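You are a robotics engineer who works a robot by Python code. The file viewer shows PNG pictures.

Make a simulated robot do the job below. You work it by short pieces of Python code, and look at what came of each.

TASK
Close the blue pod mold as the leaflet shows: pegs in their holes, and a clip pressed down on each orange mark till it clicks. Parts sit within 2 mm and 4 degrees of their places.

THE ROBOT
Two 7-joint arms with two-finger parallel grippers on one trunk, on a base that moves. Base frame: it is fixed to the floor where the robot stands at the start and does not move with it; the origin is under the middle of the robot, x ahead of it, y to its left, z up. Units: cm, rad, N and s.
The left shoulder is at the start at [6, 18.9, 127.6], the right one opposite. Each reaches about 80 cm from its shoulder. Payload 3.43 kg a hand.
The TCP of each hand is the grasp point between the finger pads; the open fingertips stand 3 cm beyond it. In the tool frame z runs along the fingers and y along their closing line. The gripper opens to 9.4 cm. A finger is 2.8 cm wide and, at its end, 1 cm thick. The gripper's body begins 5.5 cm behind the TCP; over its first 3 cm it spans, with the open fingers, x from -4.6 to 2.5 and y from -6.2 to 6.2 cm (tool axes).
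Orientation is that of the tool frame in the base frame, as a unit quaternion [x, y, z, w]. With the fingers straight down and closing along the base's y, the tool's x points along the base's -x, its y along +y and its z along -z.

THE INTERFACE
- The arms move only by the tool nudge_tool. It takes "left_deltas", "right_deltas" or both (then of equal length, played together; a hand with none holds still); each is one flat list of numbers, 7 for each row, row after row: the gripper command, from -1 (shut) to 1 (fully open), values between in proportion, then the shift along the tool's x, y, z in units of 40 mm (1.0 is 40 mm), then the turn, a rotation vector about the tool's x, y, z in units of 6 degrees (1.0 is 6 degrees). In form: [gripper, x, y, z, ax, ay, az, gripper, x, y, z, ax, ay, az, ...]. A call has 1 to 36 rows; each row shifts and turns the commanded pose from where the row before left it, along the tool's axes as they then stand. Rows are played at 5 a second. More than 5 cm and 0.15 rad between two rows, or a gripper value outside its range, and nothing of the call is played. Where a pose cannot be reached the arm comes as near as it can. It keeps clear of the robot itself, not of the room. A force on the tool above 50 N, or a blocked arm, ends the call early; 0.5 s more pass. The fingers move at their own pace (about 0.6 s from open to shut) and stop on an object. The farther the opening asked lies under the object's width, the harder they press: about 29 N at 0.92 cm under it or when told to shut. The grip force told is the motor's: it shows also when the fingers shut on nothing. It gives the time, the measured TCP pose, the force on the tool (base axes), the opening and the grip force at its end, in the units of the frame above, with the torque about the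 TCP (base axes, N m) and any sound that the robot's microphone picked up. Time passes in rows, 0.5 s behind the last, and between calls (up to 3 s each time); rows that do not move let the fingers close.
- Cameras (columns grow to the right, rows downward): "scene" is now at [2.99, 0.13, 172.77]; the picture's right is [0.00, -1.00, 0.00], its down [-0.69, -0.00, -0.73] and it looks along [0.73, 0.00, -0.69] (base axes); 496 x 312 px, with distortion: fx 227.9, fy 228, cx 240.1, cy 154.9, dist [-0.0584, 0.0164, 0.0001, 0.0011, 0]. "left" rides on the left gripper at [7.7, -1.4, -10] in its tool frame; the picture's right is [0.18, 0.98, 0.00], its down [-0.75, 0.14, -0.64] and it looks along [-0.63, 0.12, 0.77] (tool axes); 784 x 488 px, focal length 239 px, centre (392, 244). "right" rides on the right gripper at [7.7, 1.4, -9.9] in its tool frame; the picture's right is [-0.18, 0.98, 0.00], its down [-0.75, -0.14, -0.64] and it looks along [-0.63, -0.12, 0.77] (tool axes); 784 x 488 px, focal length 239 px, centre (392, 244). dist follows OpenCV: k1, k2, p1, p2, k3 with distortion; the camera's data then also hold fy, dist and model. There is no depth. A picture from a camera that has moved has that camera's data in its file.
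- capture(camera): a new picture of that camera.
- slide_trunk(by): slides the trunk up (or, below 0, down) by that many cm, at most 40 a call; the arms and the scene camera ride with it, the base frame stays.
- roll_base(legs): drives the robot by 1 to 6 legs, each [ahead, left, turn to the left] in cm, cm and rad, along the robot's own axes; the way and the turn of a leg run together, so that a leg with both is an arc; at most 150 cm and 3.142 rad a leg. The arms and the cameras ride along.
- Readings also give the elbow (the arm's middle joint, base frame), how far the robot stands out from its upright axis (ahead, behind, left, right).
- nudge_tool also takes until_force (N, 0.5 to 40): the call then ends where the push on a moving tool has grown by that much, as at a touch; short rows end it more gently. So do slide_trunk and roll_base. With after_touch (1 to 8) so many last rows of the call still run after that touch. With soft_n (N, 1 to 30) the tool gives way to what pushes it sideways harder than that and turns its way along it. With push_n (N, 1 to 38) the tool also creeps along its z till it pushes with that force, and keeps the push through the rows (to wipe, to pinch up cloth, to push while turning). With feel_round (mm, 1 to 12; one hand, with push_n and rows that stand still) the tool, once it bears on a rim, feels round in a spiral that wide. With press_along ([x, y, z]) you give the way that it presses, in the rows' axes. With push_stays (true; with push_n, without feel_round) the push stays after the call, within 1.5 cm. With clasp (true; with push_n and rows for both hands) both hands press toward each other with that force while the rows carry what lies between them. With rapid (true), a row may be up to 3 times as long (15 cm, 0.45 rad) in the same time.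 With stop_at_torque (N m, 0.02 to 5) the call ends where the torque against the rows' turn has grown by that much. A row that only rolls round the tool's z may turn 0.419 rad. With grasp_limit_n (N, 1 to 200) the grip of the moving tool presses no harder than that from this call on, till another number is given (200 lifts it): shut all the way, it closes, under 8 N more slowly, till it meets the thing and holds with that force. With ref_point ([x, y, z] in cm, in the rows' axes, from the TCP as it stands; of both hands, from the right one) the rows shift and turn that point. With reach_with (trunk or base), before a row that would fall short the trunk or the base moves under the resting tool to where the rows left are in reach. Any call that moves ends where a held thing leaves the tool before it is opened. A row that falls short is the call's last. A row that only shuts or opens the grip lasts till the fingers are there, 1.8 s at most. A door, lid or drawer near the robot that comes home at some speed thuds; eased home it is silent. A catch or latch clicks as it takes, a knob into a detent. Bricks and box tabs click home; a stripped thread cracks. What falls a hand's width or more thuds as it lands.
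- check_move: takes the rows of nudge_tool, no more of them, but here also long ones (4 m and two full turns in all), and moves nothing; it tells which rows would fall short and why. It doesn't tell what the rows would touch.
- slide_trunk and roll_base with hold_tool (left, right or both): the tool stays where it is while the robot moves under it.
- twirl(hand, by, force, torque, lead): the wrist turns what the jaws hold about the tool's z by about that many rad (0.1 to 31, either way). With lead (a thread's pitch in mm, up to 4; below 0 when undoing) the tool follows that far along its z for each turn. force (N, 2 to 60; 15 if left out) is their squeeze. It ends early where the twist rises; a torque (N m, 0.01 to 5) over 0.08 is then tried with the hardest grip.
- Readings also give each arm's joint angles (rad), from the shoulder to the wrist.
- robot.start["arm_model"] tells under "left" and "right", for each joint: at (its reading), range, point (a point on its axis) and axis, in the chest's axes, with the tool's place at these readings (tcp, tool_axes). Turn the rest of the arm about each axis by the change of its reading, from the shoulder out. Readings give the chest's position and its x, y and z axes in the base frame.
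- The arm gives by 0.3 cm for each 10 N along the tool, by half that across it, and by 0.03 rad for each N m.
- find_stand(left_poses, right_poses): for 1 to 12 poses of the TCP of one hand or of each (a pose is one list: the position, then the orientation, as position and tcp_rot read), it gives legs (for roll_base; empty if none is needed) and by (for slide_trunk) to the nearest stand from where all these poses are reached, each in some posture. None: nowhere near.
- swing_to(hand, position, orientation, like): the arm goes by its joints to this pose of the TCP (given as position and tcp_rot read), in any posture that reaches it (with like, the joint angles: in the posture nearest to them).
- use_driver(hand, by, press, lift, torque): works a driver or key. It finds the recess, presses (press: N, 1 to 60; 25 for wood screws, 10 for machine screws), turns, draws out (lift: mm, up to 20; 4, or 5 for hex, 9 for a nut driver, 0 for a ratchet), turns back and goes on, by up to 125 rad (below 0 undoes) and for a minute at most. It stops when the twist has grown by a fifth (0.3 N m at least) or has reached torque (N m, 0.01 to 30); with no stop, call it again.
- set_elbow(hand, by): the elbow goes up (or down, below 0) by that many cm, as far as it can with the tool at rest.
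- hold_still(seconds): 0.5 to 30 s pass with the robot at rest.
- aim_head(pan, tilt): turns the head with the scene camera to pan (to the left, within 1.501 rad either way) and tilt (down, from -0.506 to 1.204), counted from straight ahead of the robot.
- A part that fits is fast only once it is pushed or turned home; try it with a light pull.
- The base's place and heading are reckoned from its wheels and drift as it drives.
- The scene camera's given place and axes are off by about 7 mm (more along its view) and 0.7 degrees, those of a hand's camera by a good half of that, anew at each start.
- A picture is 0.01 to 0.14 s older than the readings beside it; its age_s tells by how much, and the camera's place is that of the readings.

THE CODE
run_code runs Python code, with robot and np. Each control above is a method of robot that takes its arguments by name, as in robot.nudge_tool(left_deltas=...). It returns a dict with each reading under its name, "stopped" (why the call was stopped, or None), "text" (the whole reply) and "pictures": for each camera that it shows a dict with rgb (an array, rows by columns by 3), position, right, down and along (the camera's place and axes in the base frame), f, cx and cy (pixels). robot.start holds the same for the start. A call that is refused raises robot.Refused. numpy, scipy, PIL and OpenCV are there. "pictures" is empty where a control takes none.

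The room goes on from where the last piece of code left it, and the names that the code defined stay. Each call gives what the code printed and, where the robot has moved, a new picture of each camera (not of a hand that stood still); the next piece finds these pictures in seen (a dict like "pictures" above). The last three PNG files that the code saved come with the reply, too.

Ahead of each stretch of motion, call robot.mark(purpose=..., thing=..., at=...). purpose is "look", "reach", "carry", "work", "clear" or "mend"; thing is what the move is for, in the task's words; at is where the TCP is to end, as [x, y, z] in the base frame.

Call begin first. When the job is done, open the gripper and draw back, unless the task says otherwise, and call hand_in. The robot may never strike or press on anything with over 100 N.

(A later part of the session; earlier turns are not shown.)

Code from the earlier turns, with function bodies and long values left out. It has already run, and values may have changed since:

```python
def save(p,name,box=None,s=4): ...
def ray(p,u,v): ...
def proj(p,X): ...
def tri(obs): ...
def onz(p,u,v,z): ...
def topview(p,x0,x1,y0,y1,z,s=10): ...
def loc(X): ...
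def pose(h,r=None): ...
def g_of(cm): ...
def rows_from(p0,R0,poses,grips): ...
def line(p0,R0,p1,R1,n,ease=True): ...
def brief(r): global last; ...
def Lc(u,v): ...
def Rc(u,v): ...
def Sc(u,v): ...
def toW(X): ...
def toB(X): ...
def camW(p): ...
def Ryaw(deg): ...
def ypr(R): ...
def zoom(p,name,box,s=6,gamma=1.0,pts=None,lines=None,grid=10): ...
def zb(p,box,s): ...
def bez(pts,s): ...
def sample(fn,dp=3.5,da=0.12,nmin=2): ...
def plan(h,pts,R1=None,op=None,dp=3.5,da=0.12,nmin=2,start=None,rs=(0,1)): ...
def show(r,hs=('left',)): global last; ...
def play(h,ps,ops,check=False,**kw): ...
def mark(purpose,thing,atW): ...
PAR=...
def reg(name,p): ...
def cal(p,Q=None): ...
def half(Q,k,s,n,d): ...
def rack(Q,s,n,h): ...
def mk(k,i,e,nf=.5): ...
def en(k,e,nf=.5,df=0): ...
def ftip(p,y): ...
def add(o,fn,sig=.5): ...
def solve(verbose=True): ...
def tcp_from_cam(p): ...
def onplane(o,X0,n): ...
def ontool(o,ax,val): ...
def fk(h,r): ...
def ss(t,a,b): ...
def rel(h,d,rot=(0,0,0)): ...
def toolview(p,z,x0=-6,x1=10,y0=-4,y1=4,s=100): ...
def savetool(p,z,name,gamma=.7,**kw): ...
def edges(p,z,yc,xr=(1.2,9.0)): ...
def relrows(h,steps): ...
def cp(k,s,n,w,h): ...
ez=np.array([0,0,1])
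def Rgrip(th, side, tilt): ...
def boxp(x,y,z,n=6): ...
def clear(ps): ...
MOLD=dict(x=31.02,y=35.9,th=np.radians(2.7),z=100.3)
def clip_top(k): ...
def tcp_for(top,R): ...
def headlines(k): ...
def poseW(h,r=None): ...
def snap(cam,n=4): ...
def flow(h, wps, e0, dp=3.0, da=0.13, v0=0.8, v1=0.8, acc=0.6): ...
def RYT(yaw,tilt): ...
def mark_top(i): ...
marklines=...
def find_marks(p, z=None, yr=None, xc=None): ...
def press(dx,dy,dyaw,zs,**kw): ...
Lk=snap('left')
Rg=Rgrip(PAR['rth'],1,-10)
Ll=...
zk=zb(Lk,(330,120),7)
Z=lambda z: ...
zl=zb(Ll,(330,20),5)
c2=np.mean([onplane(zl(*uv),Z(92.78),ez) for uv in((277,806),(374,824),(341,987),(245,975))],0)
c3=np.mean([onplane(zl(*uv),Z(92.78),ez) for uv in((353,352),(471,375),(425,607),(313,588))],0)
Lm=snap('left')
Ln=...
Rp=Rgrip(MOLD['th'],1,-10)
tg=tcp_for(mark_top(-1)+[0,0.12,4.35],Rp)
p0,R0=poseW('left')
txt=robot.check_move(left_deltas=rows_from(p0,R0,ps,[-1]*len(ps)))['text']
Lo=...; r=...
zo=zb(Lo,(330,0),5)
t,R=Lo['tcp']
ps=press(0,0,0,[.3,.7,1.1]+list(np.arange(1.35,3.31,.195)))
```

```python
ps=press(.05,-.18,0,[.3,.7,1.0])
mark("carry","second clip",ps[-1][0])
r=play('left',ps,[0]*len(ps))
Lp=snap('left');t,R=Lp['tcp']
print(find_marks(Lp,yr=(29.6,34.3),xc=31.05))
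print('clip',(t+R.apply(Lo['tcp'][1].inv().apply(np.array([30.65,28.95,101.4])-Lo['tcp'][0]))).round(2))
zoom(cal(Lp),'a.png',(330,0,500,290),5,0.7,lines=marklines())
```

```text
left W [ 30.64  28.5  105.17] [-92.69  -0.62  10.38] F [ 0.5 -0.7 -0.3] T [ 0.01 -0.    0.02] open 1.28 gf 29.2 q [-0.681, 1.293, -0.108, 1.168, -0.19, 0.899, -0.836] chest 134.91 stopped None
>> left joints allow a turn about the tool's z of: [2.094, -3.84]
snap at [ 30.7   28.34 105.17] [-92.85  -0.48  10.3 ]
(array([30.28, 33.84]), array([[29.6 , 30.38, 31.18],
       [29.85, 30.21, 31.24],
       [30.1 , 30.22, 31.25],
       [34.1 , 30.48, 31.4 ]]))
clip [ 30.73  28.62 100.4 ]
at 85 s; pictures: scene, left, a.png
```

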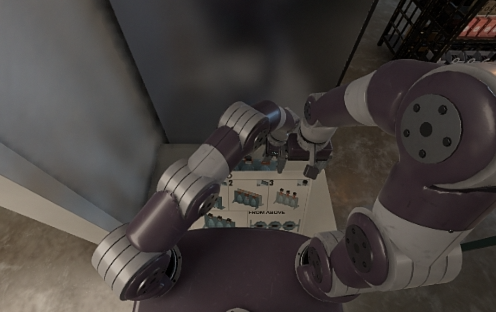

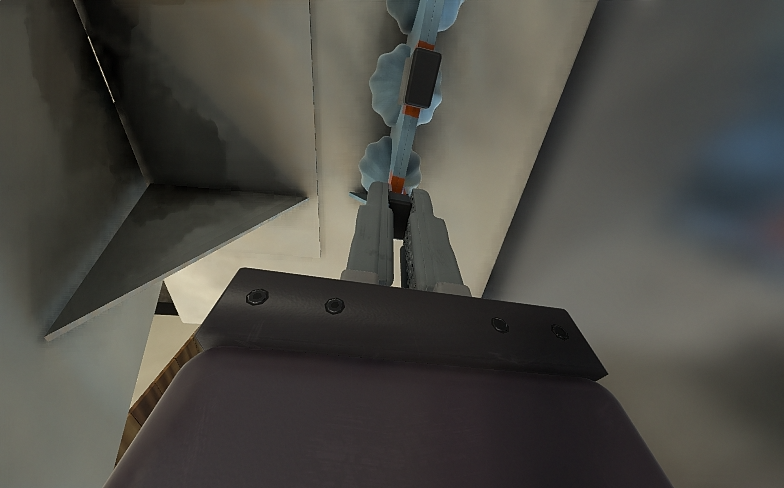

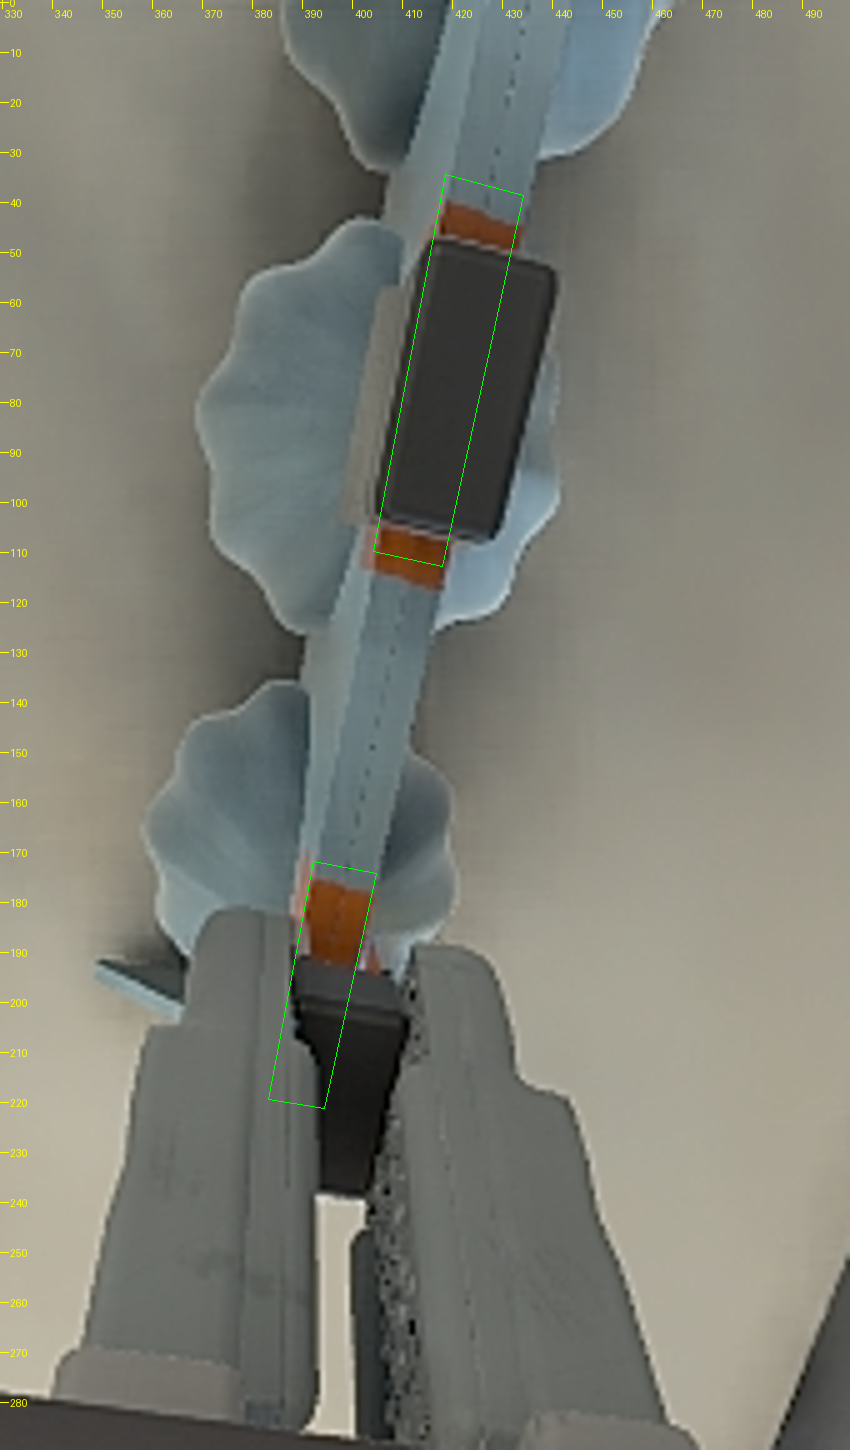

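```python
ps=press(0,0,0,list(np.linspace(.2,2.3,12)))
mark("work","second clip onto the right orange mark",ps[-1][0]+[0,0,.4])
r=play('left',ps,[0]*len(ps),until_force=18)
Lq=snap('left')
zoom(cal(Lq),'a.png',(330,0,500,290),5,0.6)
```

```text
left W [ 30.64  28.51 103.34] [-92.7   -0.57  10.16] F [-0.   0.9  9.2] T [ 0.    0.12 -0.02] open 1.28 gf 29.1 q [-0.679, 1.344, -0.101, 1.122, -0.19, 0.885, -0.836] chest 134.95 stopped None
>> left joints allow a turn about the tool's z of: [2.094, -3.84]
>> heard: snap
snap at [ 30.78  28.41 103.38] [-92.74  -0.59  10.07]
at 87 s; pictures: scene, left, a.png
```

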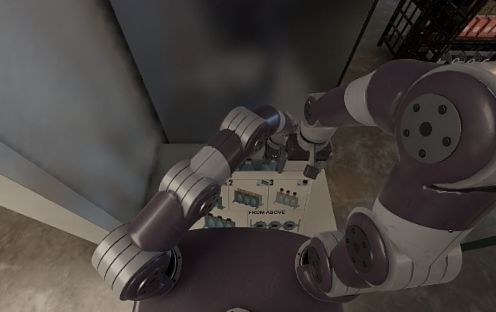

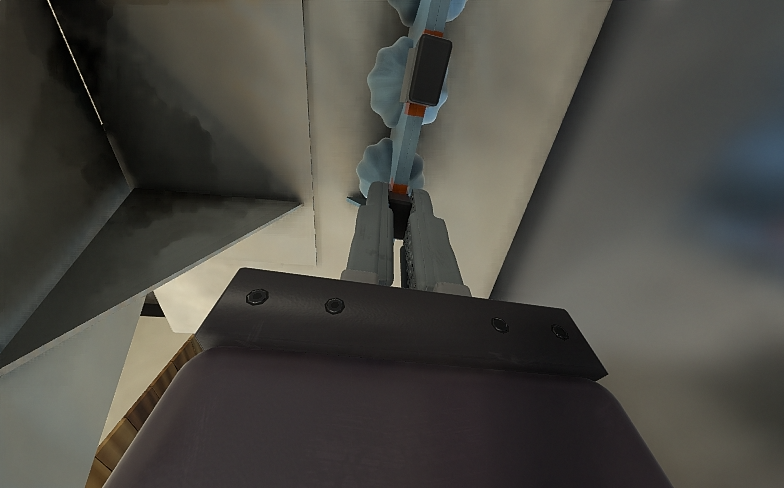

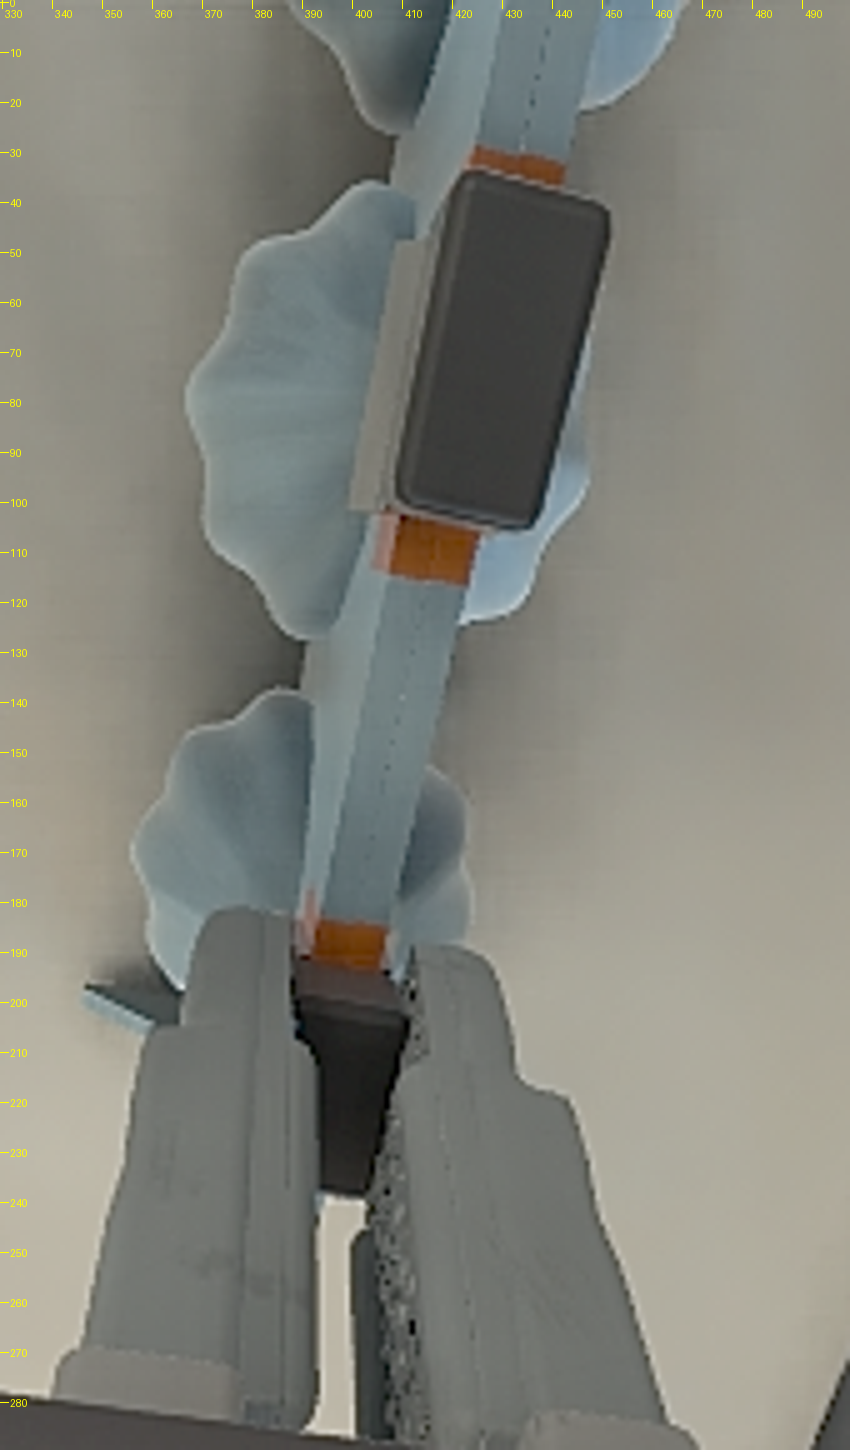

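```python
ps=press(0,0,0,[-.3,-.6,-.6,-.6,-.6])
mark("work","light pull on the second clip",ps[-1][0]-[0,0,.35])
r=play('left',ps,[0]*len(ps))
Lr=snap('left')
zoom(cal(Lr),'a.png',(330,0,500,290),5,0.6)
```

```text
left W [ 30.75  28.31 103.23] [-92.69  -0.65  10.02] F [-0.1  0.6 -1.9] T [-0.1   0.04  0.02] open 1.28 gf 28.6 q [-0.681, 1.34, -0.099, 1.126, -0.188, 0.885, -0.834] chest 135.05 stopped None
>> left_mean force: [-0.04, -0.13, -1.33]
>> right_mean force: [-0.4, 0.01, -0.08]
>> left joints allow a turn about the tool's z of: [2.094, -3.84]
snap at [ 30.77  28.27 103.34] [-92.76  -0.44  10.15]
at 89 s; pictures: scene, a.png
```

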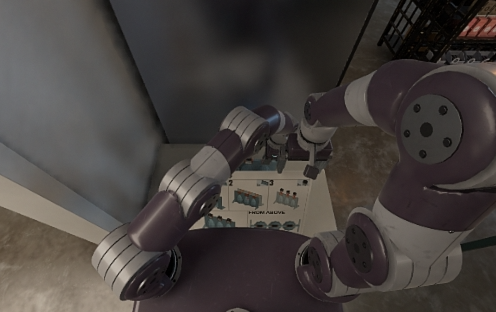

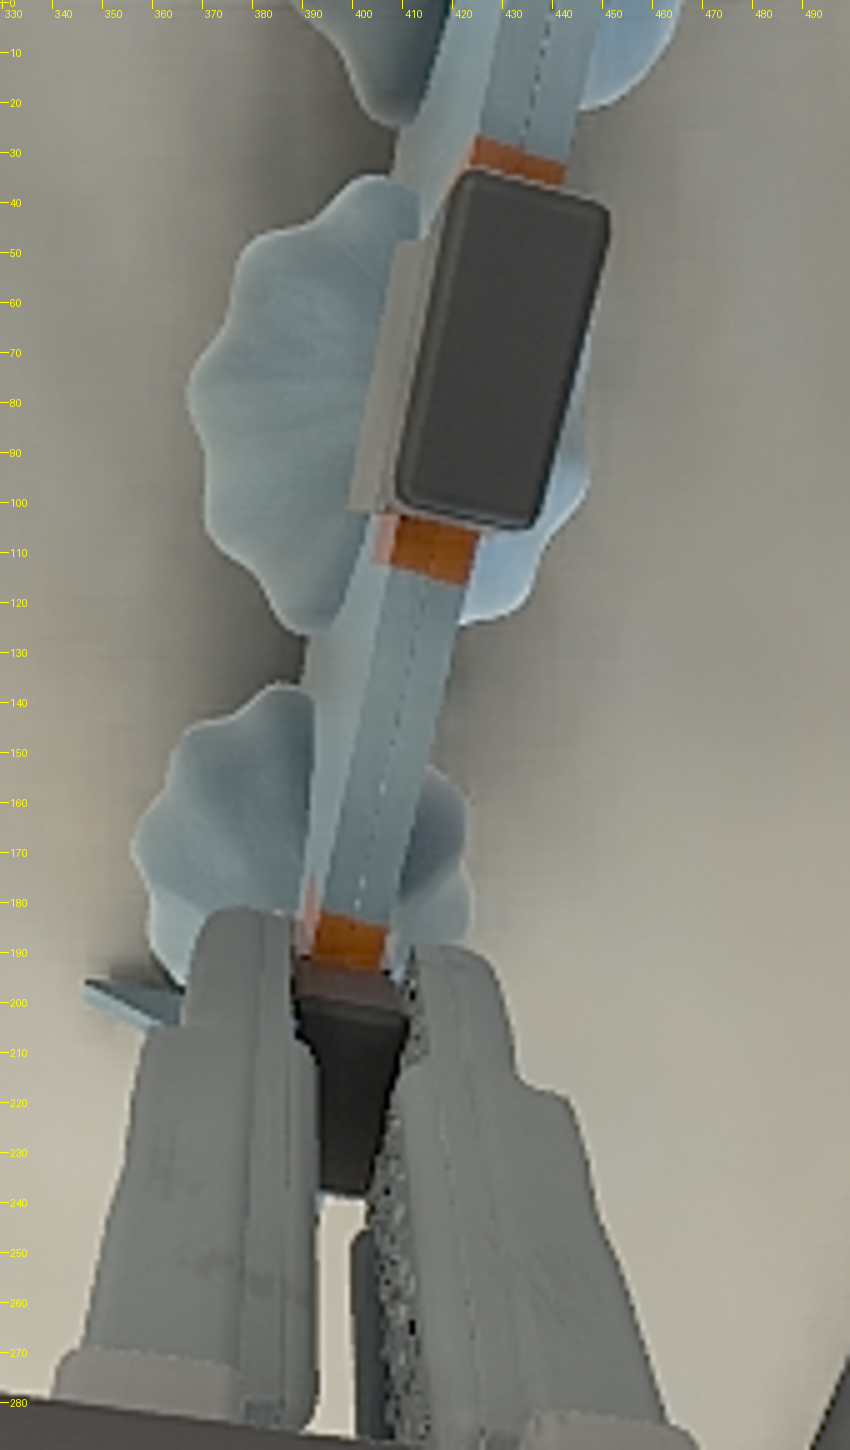

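```python
ps=press(0,0,0,[.08,.08]);ops=[0,3.0]
mark("clear","second clip",ps[-1][0])
r=play('left',ps,ops)
Ls=snap('left')
zoom(cal(Ls),'b.png',(330,120,470,290),7,0.6)
c3[2]=92.82
Rg=Rgrip(PAR['rth'],-1,-6);tg=tcp_for(c3,Rg)+[0,0,2.8];print(tg)
p0,R0=poseW('left')
ps=flow('left',[(*(p0+[0,0,3.0]),-92.7,-10),(32,33,109.5,-75,-9.5),(33,48,110,0,-8),(30.5,62,109,65,-6.5),(21,70,106.5,91.7,-6),(12.2,71.4,102.5,91.7,-6),(*tg,91.7,-6)],(-92.7,-10),dp=3.3,da=.14)
ps[-1]=(tg,Rg);ps.append(ps[-1])
clear([(tg-[0,0,2.8],Rg)]);cm=clear(ps)
if len(ps)<=36:
    txt=robot.check_move(left_deltas=rows_from(p0,R0,ps,[-.36]*len(ps)))['text'];print(txt)
```

```text
left W [ 30.68  28.34 103.45] [-92.7   -0.57  10.16] F [ 0.4 -0.3 -0.1] T [-0.02  0.01 -0.03] open 2.97 gf 0.1 q [-0.681, 1.34, -0.101, 1.122, -0.187, 0.89, -0.836] chest 135.06 stopped None
>> left joints allow a turn about the tool's z of: [2.094, -3.84]
snap at [ 30.75  28.25 103.39] [-92.77  -0.4   10.2 ]
[ 9.97736314 71.37011972 97.22740036]
rows 1 clear of leaflet, wall, fridge [ 2.7  2.2 30.4]
rows 35 clear of leaflet, wall, fridge [2.1 2.2 6.4]
every row is in reach
at 89 s; pictures: scene, left, b.png
```

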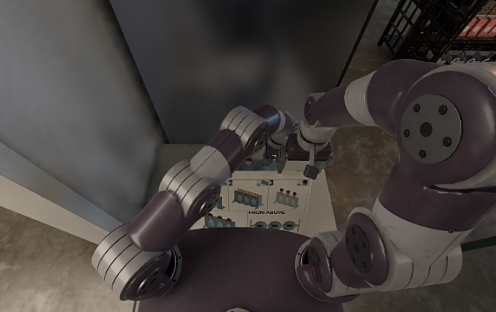

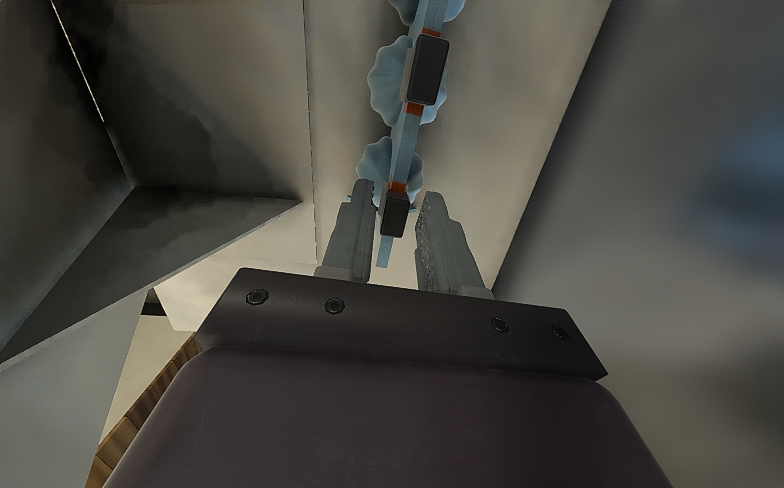

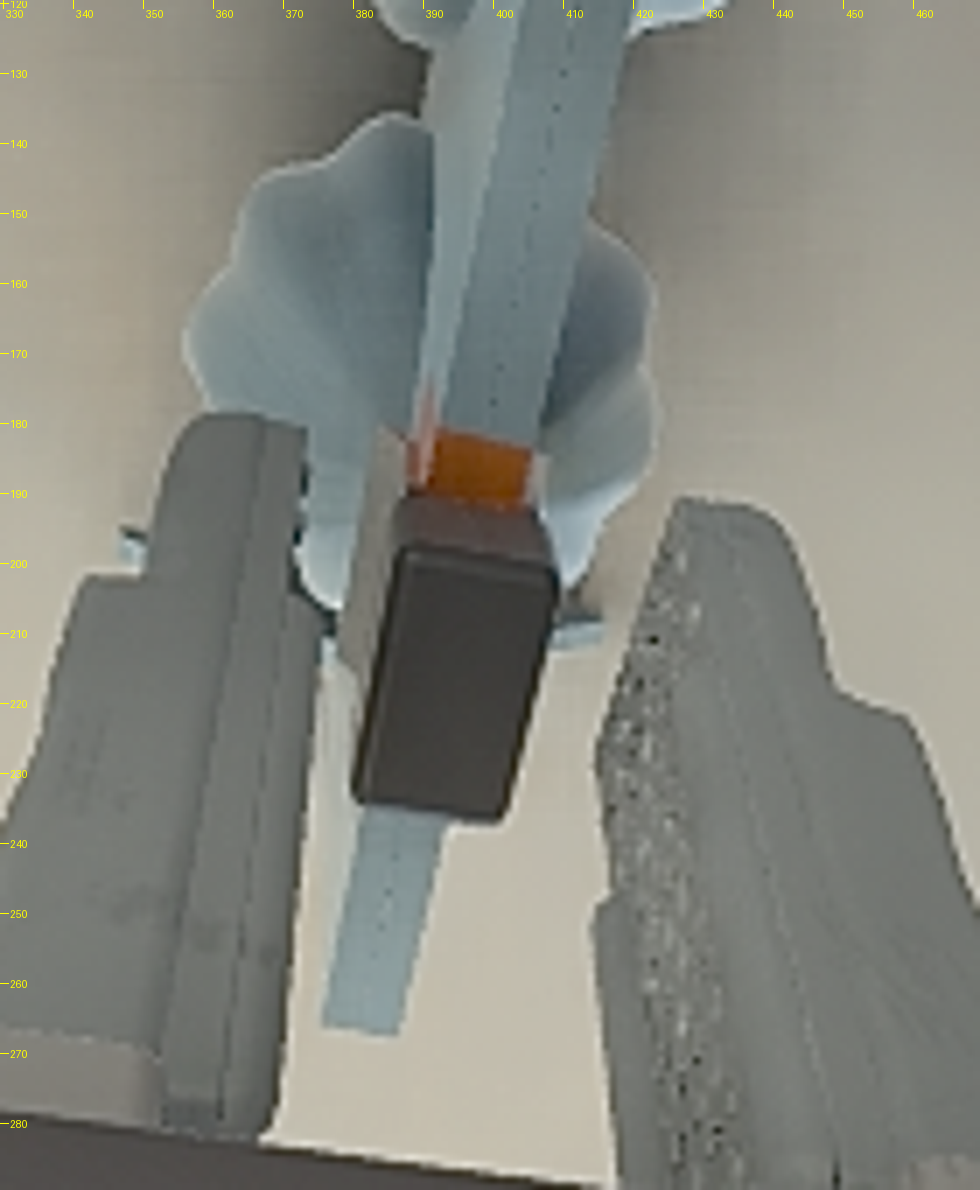

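```python
mark("reach","third clip",tg)
r=play('left',ps,[3]*len(ps))
Lt=snap('left')
zoom(cal(Lt),'a.png',(330,20,500,280),5,0.6,lines=headlines(3))
zs_=zb(Ls,(330,120),7)
print('mark edge, end',[onplane(zs_(*uv),Z(100.35),ez).round(2) for uv in((488,438),(361,1031))],'clip top',[onplane(zs_(*uv),Z(101.93),ez).round(2) for uv in((480,555),(427,816))])
```

```text
left W [10.02 71.34 97.15] [ 9.166e+01 -8.000e-02  5.850e+00] F [ 0.7 -0.7 -0.7] T [ 0.01  0.02 -0.02] open 2.97 gf 0.0 q [0.489, 0.265, 1.485, 1.316, -1.311, 0.093, 2.395] chest 135.25 stopped None
>> left joints allow a turn about the tool's z of: [6.283, -1.222]
snap at [ 9.9  71.4  97.24] [91.53 -0.11  5.9 ]
mark edge, end [array([ 30.77,  30.29, 100.35]), array([ 30.46,  24.17, 100.35])] clip top [array([ 30.69,  29.8 , 101.93]), array([ 30.6 ,  27.51, 101.93])]
at 97 s; pictures: scene, left, a.png
```

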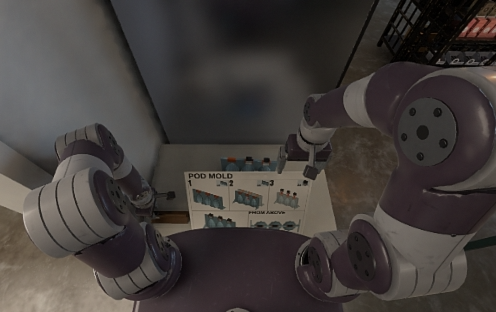

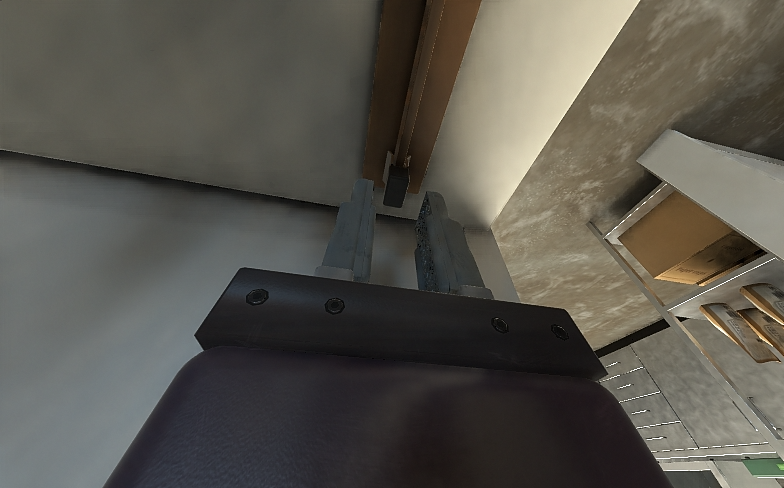

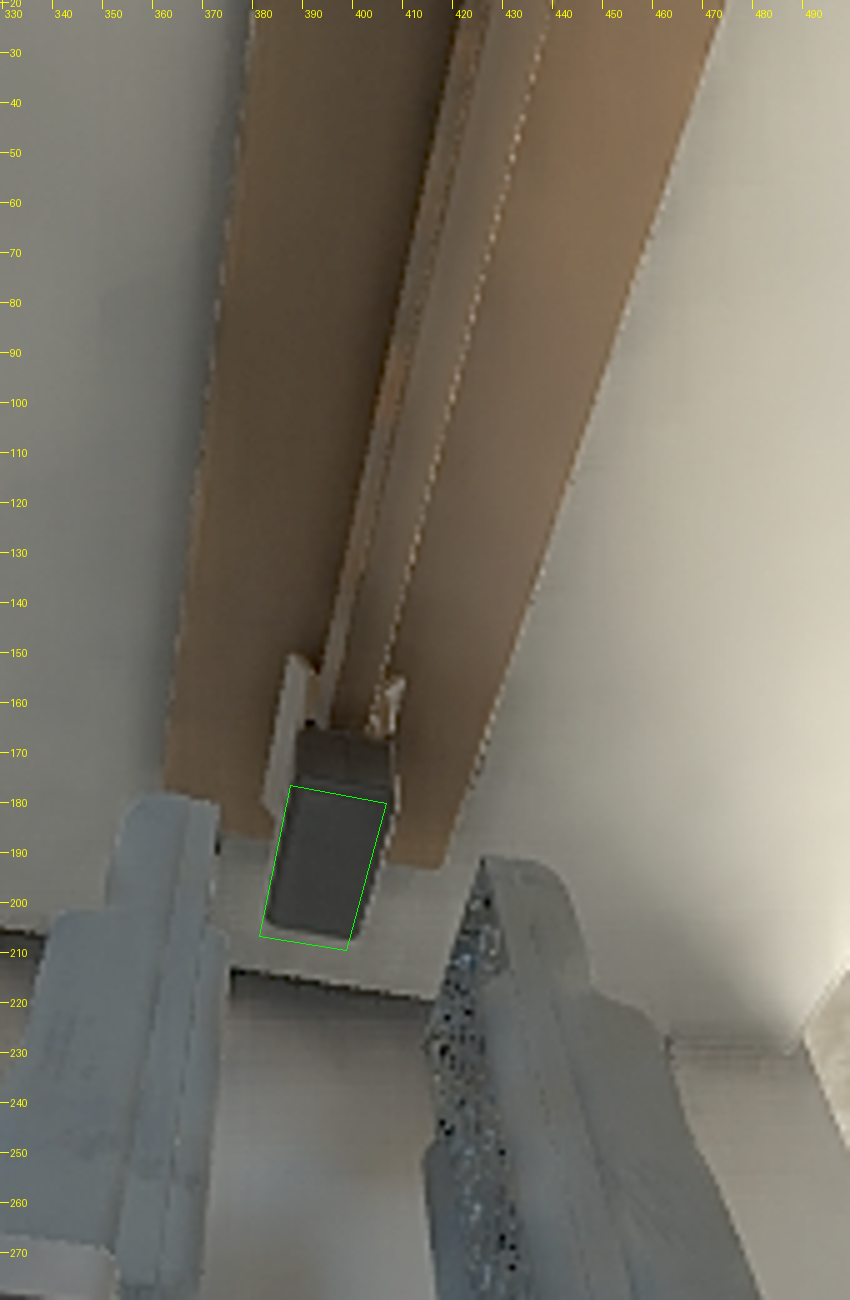

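```python
zl=zb(Lt,(330,20),5)
c3=np.mean([onplane(zl(*uv),Z(92.78),ez) for uv in((294,776),(393,792),(356,942),(263,926))],0);print(c3)
c3[2]=92.82;tg=tcp_for(c3,Rg)
mark("reach","third clip",tg)
r=robot.slide_trunk(by=-2.8);show(r)
Lu=snap('left')
zoom(cal(Lu),'a.png',(330,120,470,290),7,0.6,lines=headlines(3))
if np.linalg.norm(Lu['tcp'][0]-tg)<.4 and not r['stopped']:
    ps=press(0,0,0,[0,0,0])
    r=play('left',ps,[2.0,0,0])
    Lv=snap('left');print(tg)
    zoom(cal(Lv),'b.png',(330,120,470,290),7,0.6,lines=headlines(3))
```

```text
[ 9.97444068 71.64084019 92.78      ]
left W [ 9.83 71.37 94.28] [ 9.166e+01 -8.000e-02  5.850e+00] F [-1.2  0.1 -0.6] T [0.03 0.02 0.03] open 2.97 gf 0.1 q [0.487, 0.262, 1.473, 1.337, -1.37, 0.091, 2.454] chest 132.3 stopped None
snap at [ 9.79 71.31 94.49] [ 9.158e+01 -8.000e-02  5.790e+00]
left W [ 9.85 71.34 94.37] [9.166e+01 3.000e-02 5.870e+00] F [-0.3  0.5 -0.5] T [ 0.02 -0.01  0.01] open 1.28 gf 29.0 q [0.485, 0.271, 1.466, 1.337, -1.367, 0.091, 2.452] chest 132.32 stopped None
>> left_mean force: [-0.12, -0.33, -0.01]
>> right_mean force: [0.12, 0.21, -0.01]
>> left joints allow a turn about the tool's z of: [6.283, -1.222]
snap at [ 9.95 71.3  94.49] [91.53  0.14  5.87]
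[ 9.98161882 71.40053191 94.42740036]
at 99 s; pictures: scene, right, left, a.png, b.png
```

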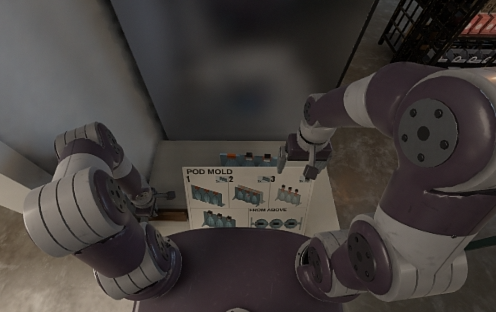

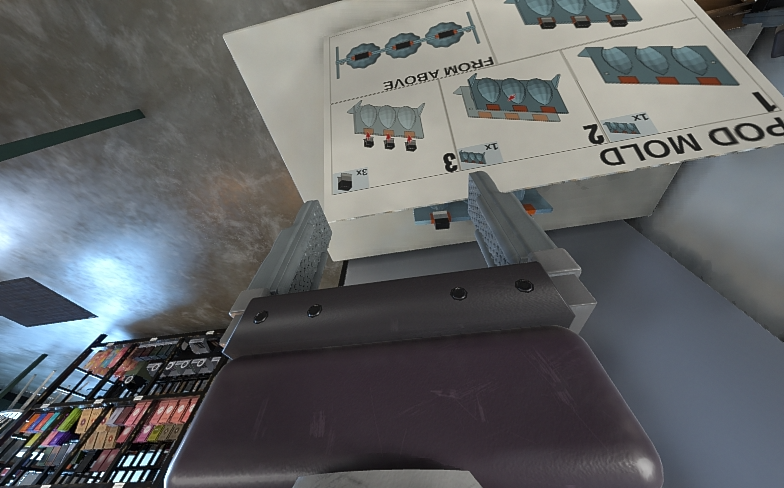

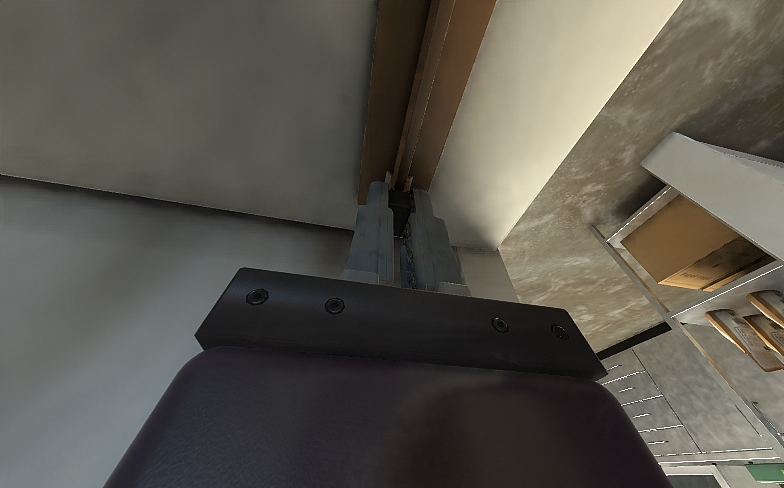

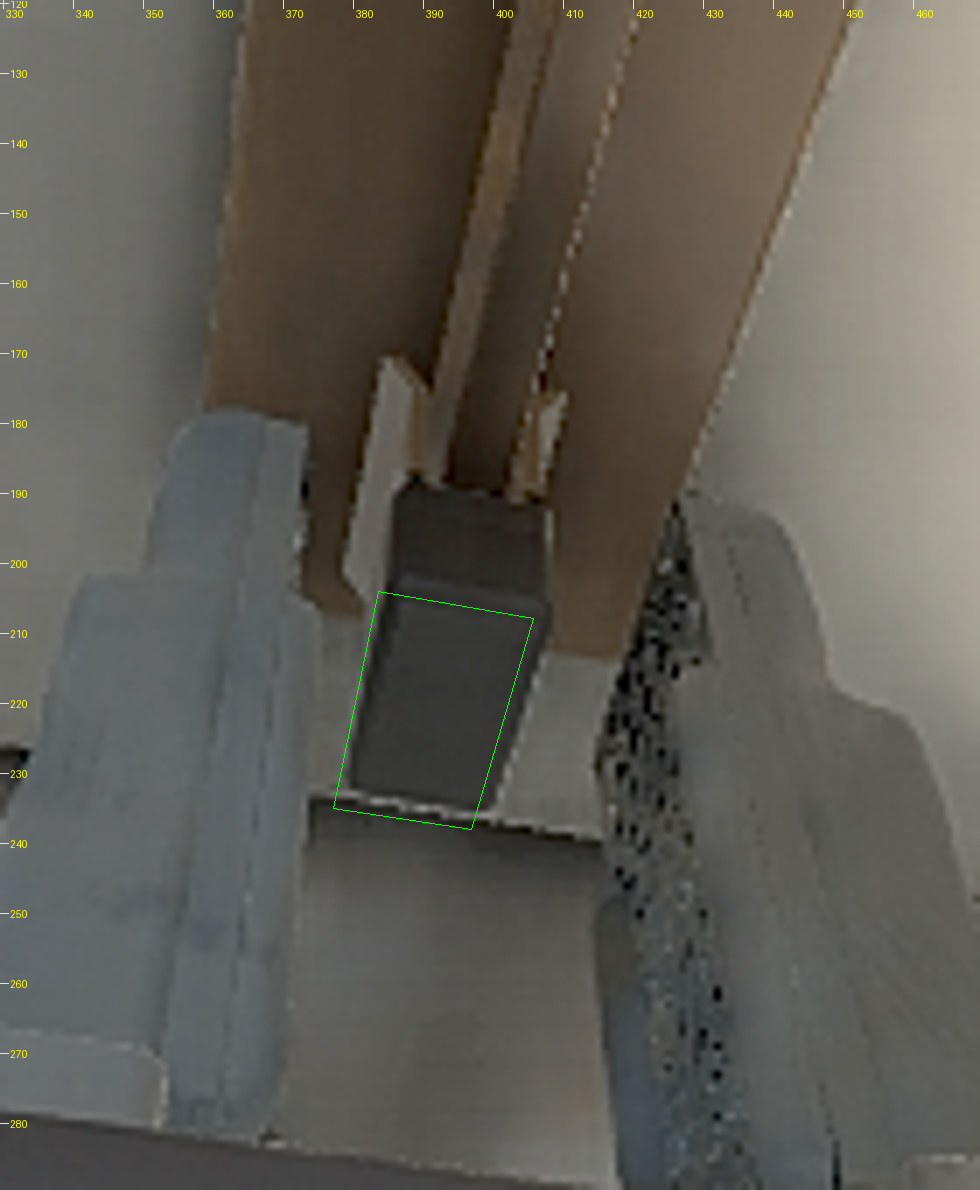

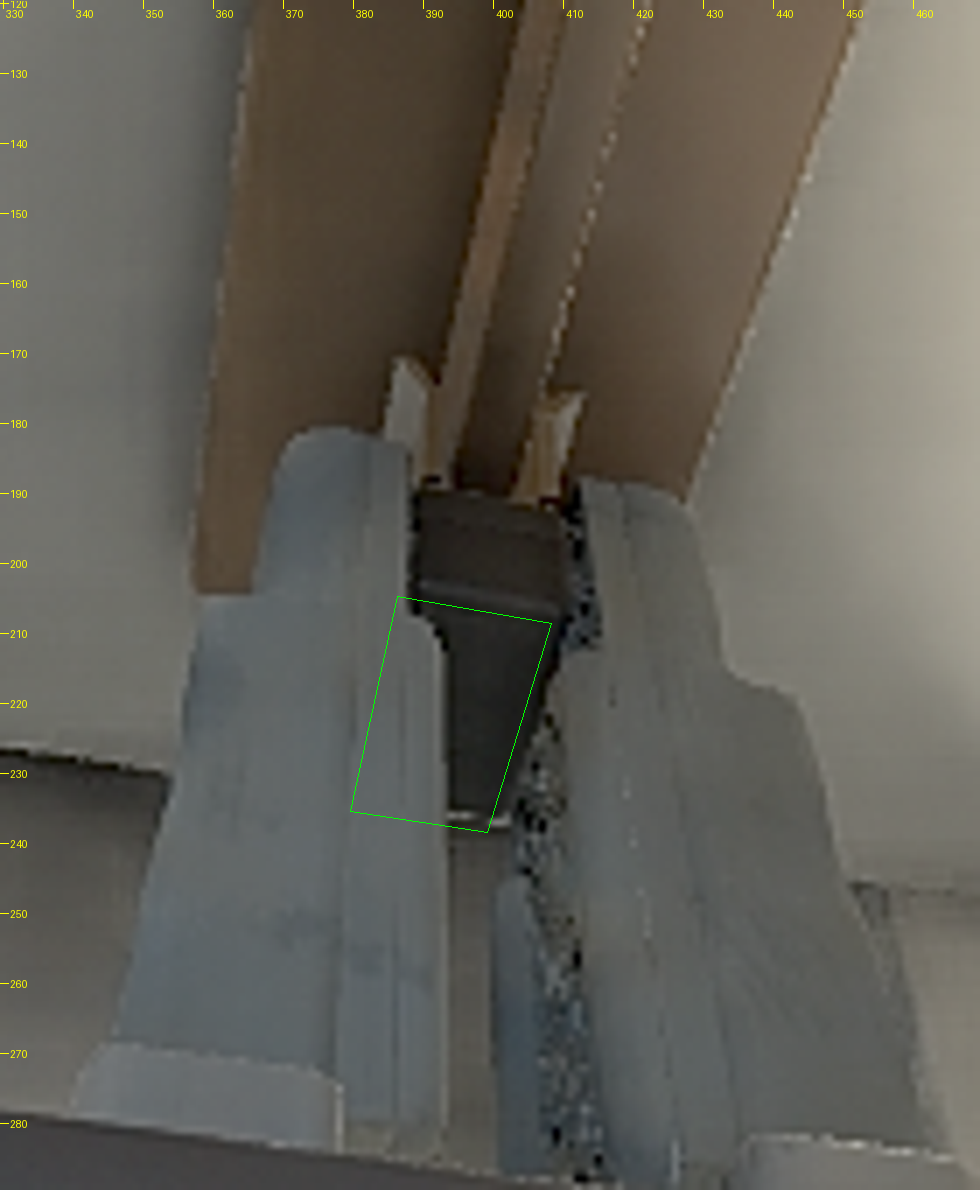

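```python
MOLD.update(x=31.05,y=35.65)
Rp=Rgrip(MOLD['th'],-1,-5.9);tg=tcp_for(mark_top(1)+[0,-.08,4.35],Rp);print(tg)
p0,R0=poseW('left')
ps=flow('left',[(*(p0+[0,0,2.8]),91.55,-5.9),(13,71.5,103,91.55,-5.9),(22,71,106.8,90,-5.9),(29.8,64,107.8,88,-5.9),(31.6,51,107.8,87.15,-5.9),(*tg,87.15,-5.9)],(91.55,-5.9))
ps[-1]=(tg,Rp);ps[-2]=(ps[-2][0],Rp);ps.append(ps[-1])
txt=robot.check_move(left_deltas=rows_from(p0,R0,ps,[-1]*len(ps)))['text'];print(txt)
if clear(ps)>1.4 and txt.startswith('every'):
    mark("carry","third clip",tg)
    r=play('left',ps,[0]*len(ps))
    Lw=snap('left')
    zoom(cal(Lw),'a.png',(330,0,500,290),5,0.7,lines=marklines())
```

```text
[ 31.38372448  42.2735901  106.30781648]
every row is in reach
rows 23 clear of leaflet, wall, fridge [2.7 2.1 8.7]
left W [ 31.44  42.26 106.38] [87.45 -0.43  5.92] F [ 0.4 -1.   0.6] T [-0.04 -0.01 -0.05] open 1.28 gf 29.1 q [-0.403, 1.035, -0.133, 1.658, -0.171, 0.62, 2.047] chest 132.26 stopped None
>> left joints allow a turn about the tool's z of: [5.061, -0.873]
snap at [ 31.49  42.2  106.33] [87.53 -0.35  5.93]
at 104 s; pictures: scene, left, a.png
```

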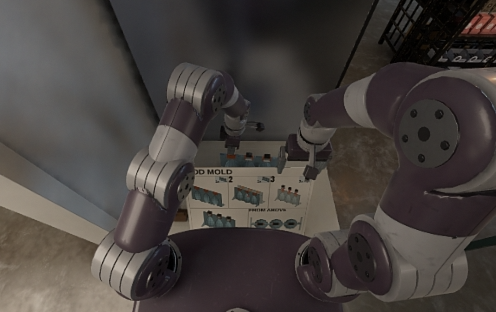

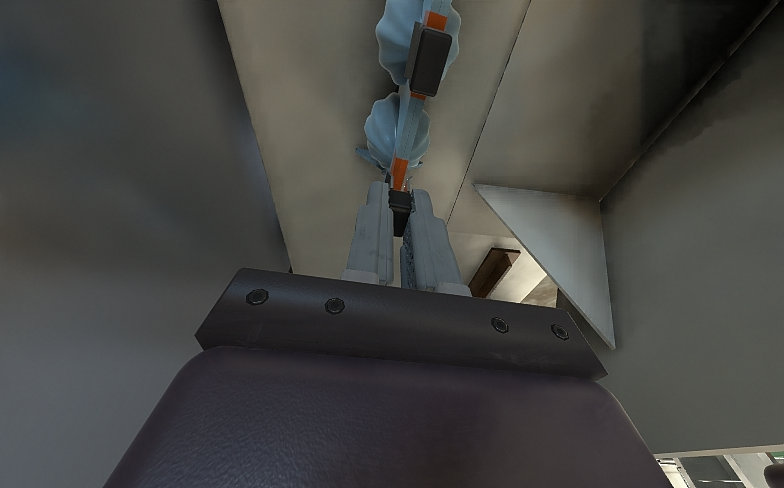

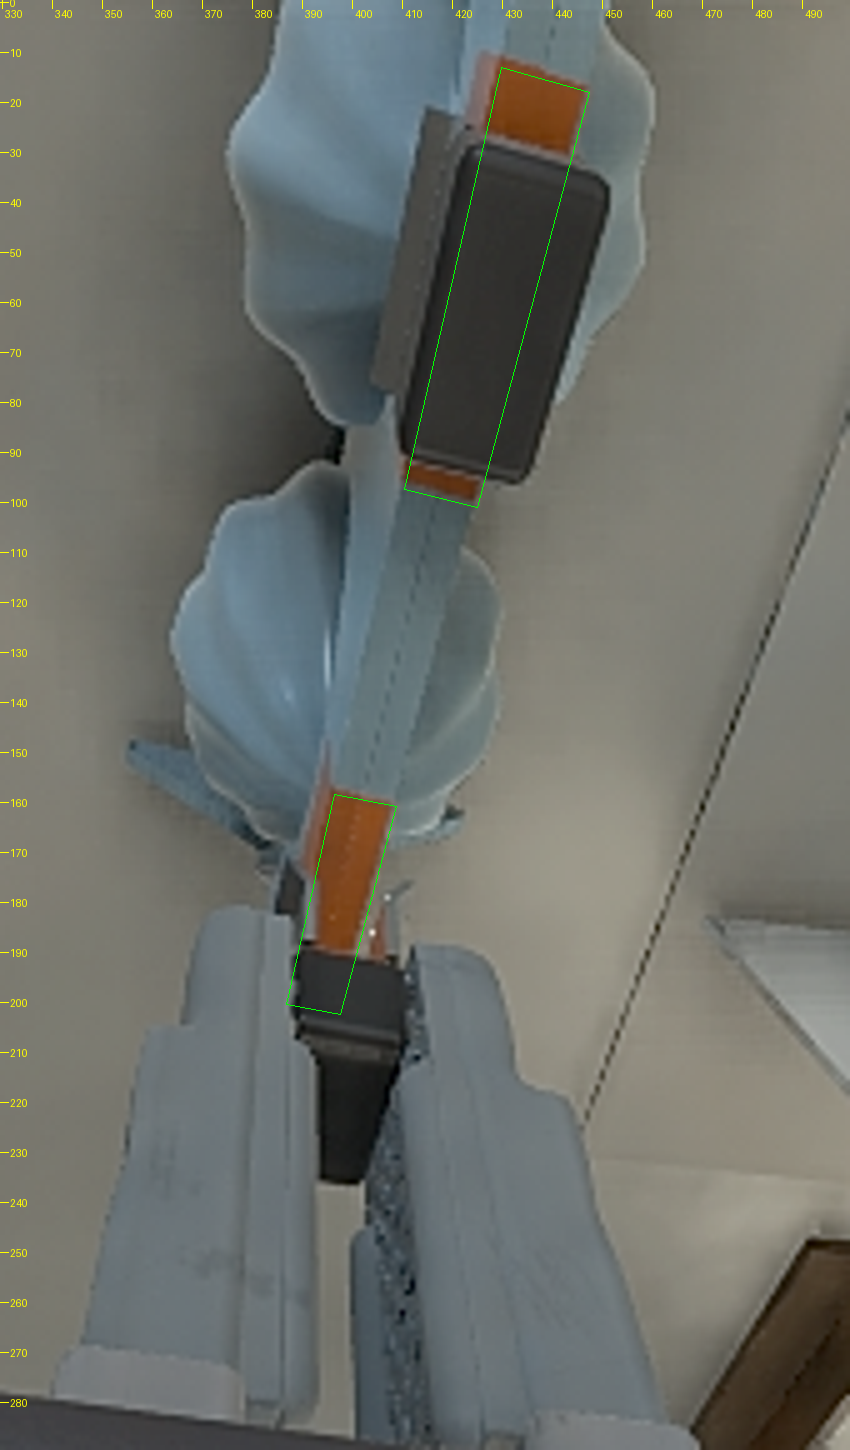

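```python
zo=zb(Lw,(330,0),5);t,R=Lw['tcp']
m=np.array([onplane(zo(*uv),Z(100.35),ez) for uv in((545,68),(440,492),(364,795))]);mc=m[2]-(m[0]-m[2])*1.694/6.948;print(m.round(2),m[0,1]-m[2,1],'centre',mc.round(2))
n_,f_=onplane(zo(348,1031),t-[0,0,1.67],ez),onplane(zo(340,1185),t-[0,0,1.67],ez)
print('clip top near,far',n_.round(2),f_.round(2),'head bottom',onplane(zo(345,950),t-[0,0,3.2],ez).round(2),'flare',onplane(zo(283,850),t-[0,0,5.0],ez).round(2),onplane(zo(413,880),t-[0,0,5.0],ez).round(2))
cm=(t+R.apply(Lv['tcp'][1].inv().apply(c3-[0,0,3.3]-Lv['tcp'][0])));print('model',cm.round(2))
cc=np.array([(t+R.apply([0,0,4]))[0],(cm[1]+(n_[1]+f_[1])/2)/2,cm[2]]);d=mc-cc;print('offset',d.round(2))
if abs(d[:2]).max()<.3:
    ps=press(d[0],d[1],-.3,[.3,.7,1.0])
    mark("carry","third clip",ps[-1][0])
    r=play('left',ps,[0]*len(ps))
    Lx=snap('left');t,R=Lx['tcp']
    print(find_marks(Lx,yr=(37.1,41.9),xc=31.05))
    print('clip',(t+R.apply(Lw['tcp'][1].inv().apply(cc-Lw['tcp'][0]))).round(2))
    zoom(cal(Lx),'a.png',(330,0,500,290),5,0.7,lines=marklines())
```

```text
[[ 31.    33.88 100.35]
 [ 31.16  37.28 100.35]
 [ 31.35  40.83 100.35]] -6.943881534136693 centre [ 31.43  42.52 100.35]
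clip top near,far [ 31.47  41.43 104.66] [ 31.16  43.73 104.66] head bottom [ 31.5   41.41 103.13] flare [ 32.32  41.24 101.33] [ 30.62  41.38 101.33]
model [ 31.55  42.54 101.37]
offset [-0.09 -0.04 -1.02]
left W [ 31.31  42.3  105.24] [86.97 -0.26  6.09] F [ 0.   0.1 -0.3] T [-0.04  0.01 -0.02] open 1.28 gf 29.1 q [-0.403, 1.052, -0.124, 1.653, -0.176, 0.6, 2.047] chest 132.26 stopped None
>> left joints allow a turn about the tool's z of: [5.061, -0.873]
snap at [ 31.31  42.29 105.37] [87.01 -0.27  6.01]
(array([37.13, 37.33, 40.88]), array([[41.1 , 30.86, 31.87],
       [41.35, 30.87, 31.9 ],
       [41.6 , 30.83, 31.82],
       [41.85, 30.85, 31.65]]))
clip [ 31.33  42.65 100.4 ]
at 105 s; pictures: scene, left, a.png
```

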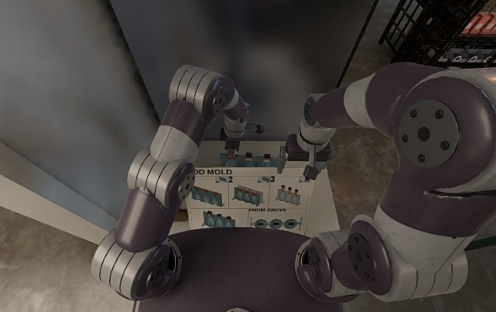

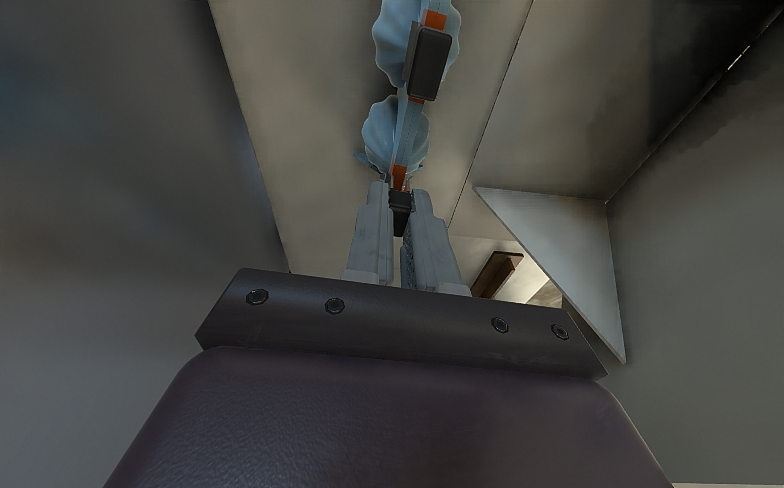

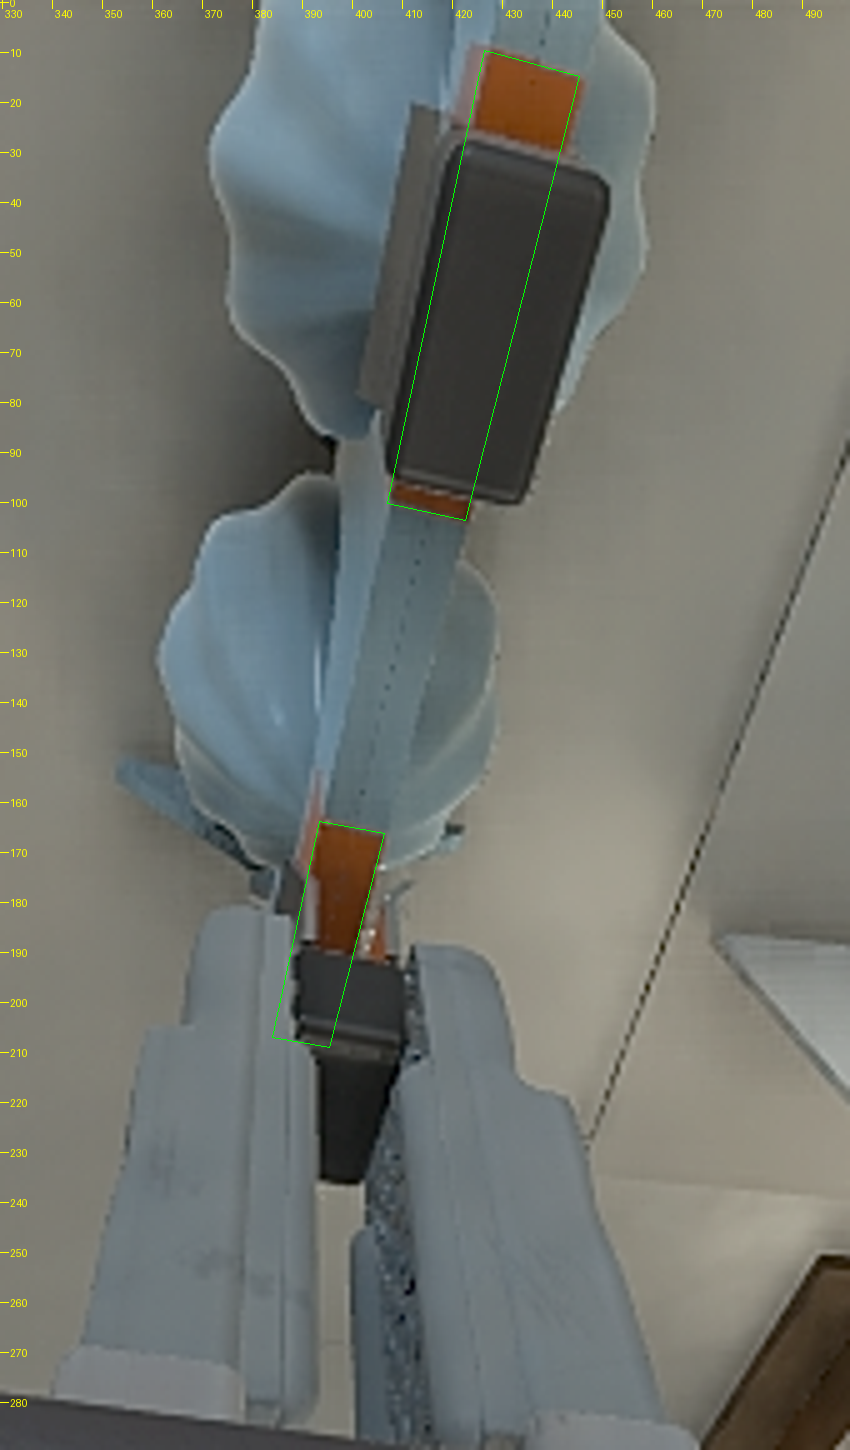

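```python
ps=press(.03,-.05,0,list(np.linspace(.2,2.3,12)))
mark("work","third clip onto the left orange mark",ps[-1][0]+[0,0,.4])
r=play('left',ps,[0]*len(ps),until_force=18)
Ly=snap('left')
zoom(cal(Ly),'a.png',(330,0,500,290),5,0.6)
if 'snap' in r['text'] or 'click' in r['text']:
    ps=press(0,0,0,[-.3,-.55,-.55,-.55,-.55])
    mark("work","light pull on the third clip",ps[-1][0]-[0,0,.35])
    r=play('left',ps,[0]*len(ps))
    Lz=snap('left')
    zoom(cal(Lz),'b.png',(330,0,500,290),5,0.6)
```

```text
left W [ 31.36  42.35 103.32] [86.97 -0.35  5.95] F [-0.8  0.6 11.9] T [-0.09  0.07  0.01] open 1.28 gf 28.4 q [-0.4, 1.101, -0.11, 1.616, -0.182, 0.574, 2.049] chest 132.25 stopped None
>> left joints allow a turn about the tool's z of: [5.061, -0.873]
>> heard: snap
snap at [ 31.42  42.29 103.5 ] [87.04 -0.33  5.91]
left W [ 31.34  42.51 103.22] [87.08 -0.34  5.95] F [-0.4 -0.  -1.7] T [-0.   -0.01  0.03] open 1.28 gf 28.6 q [-0.401, 1.093, -0.106, 1.627, -0.183, 0.567, 2.053] chest 132.21 stopped None
>> left_mean force: [-0.19, -0.19, -1.36]
>> right_mean force: [0.17, 0.36, 0.14]
>> left joints allow a turn about the tool's z of: [5.061, -0.873]
snap at [ 31.27  42.44 103.42] [87.04 -0.38  5.82]
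at 109 s; pictures: scene, left, a.png, b.png
```

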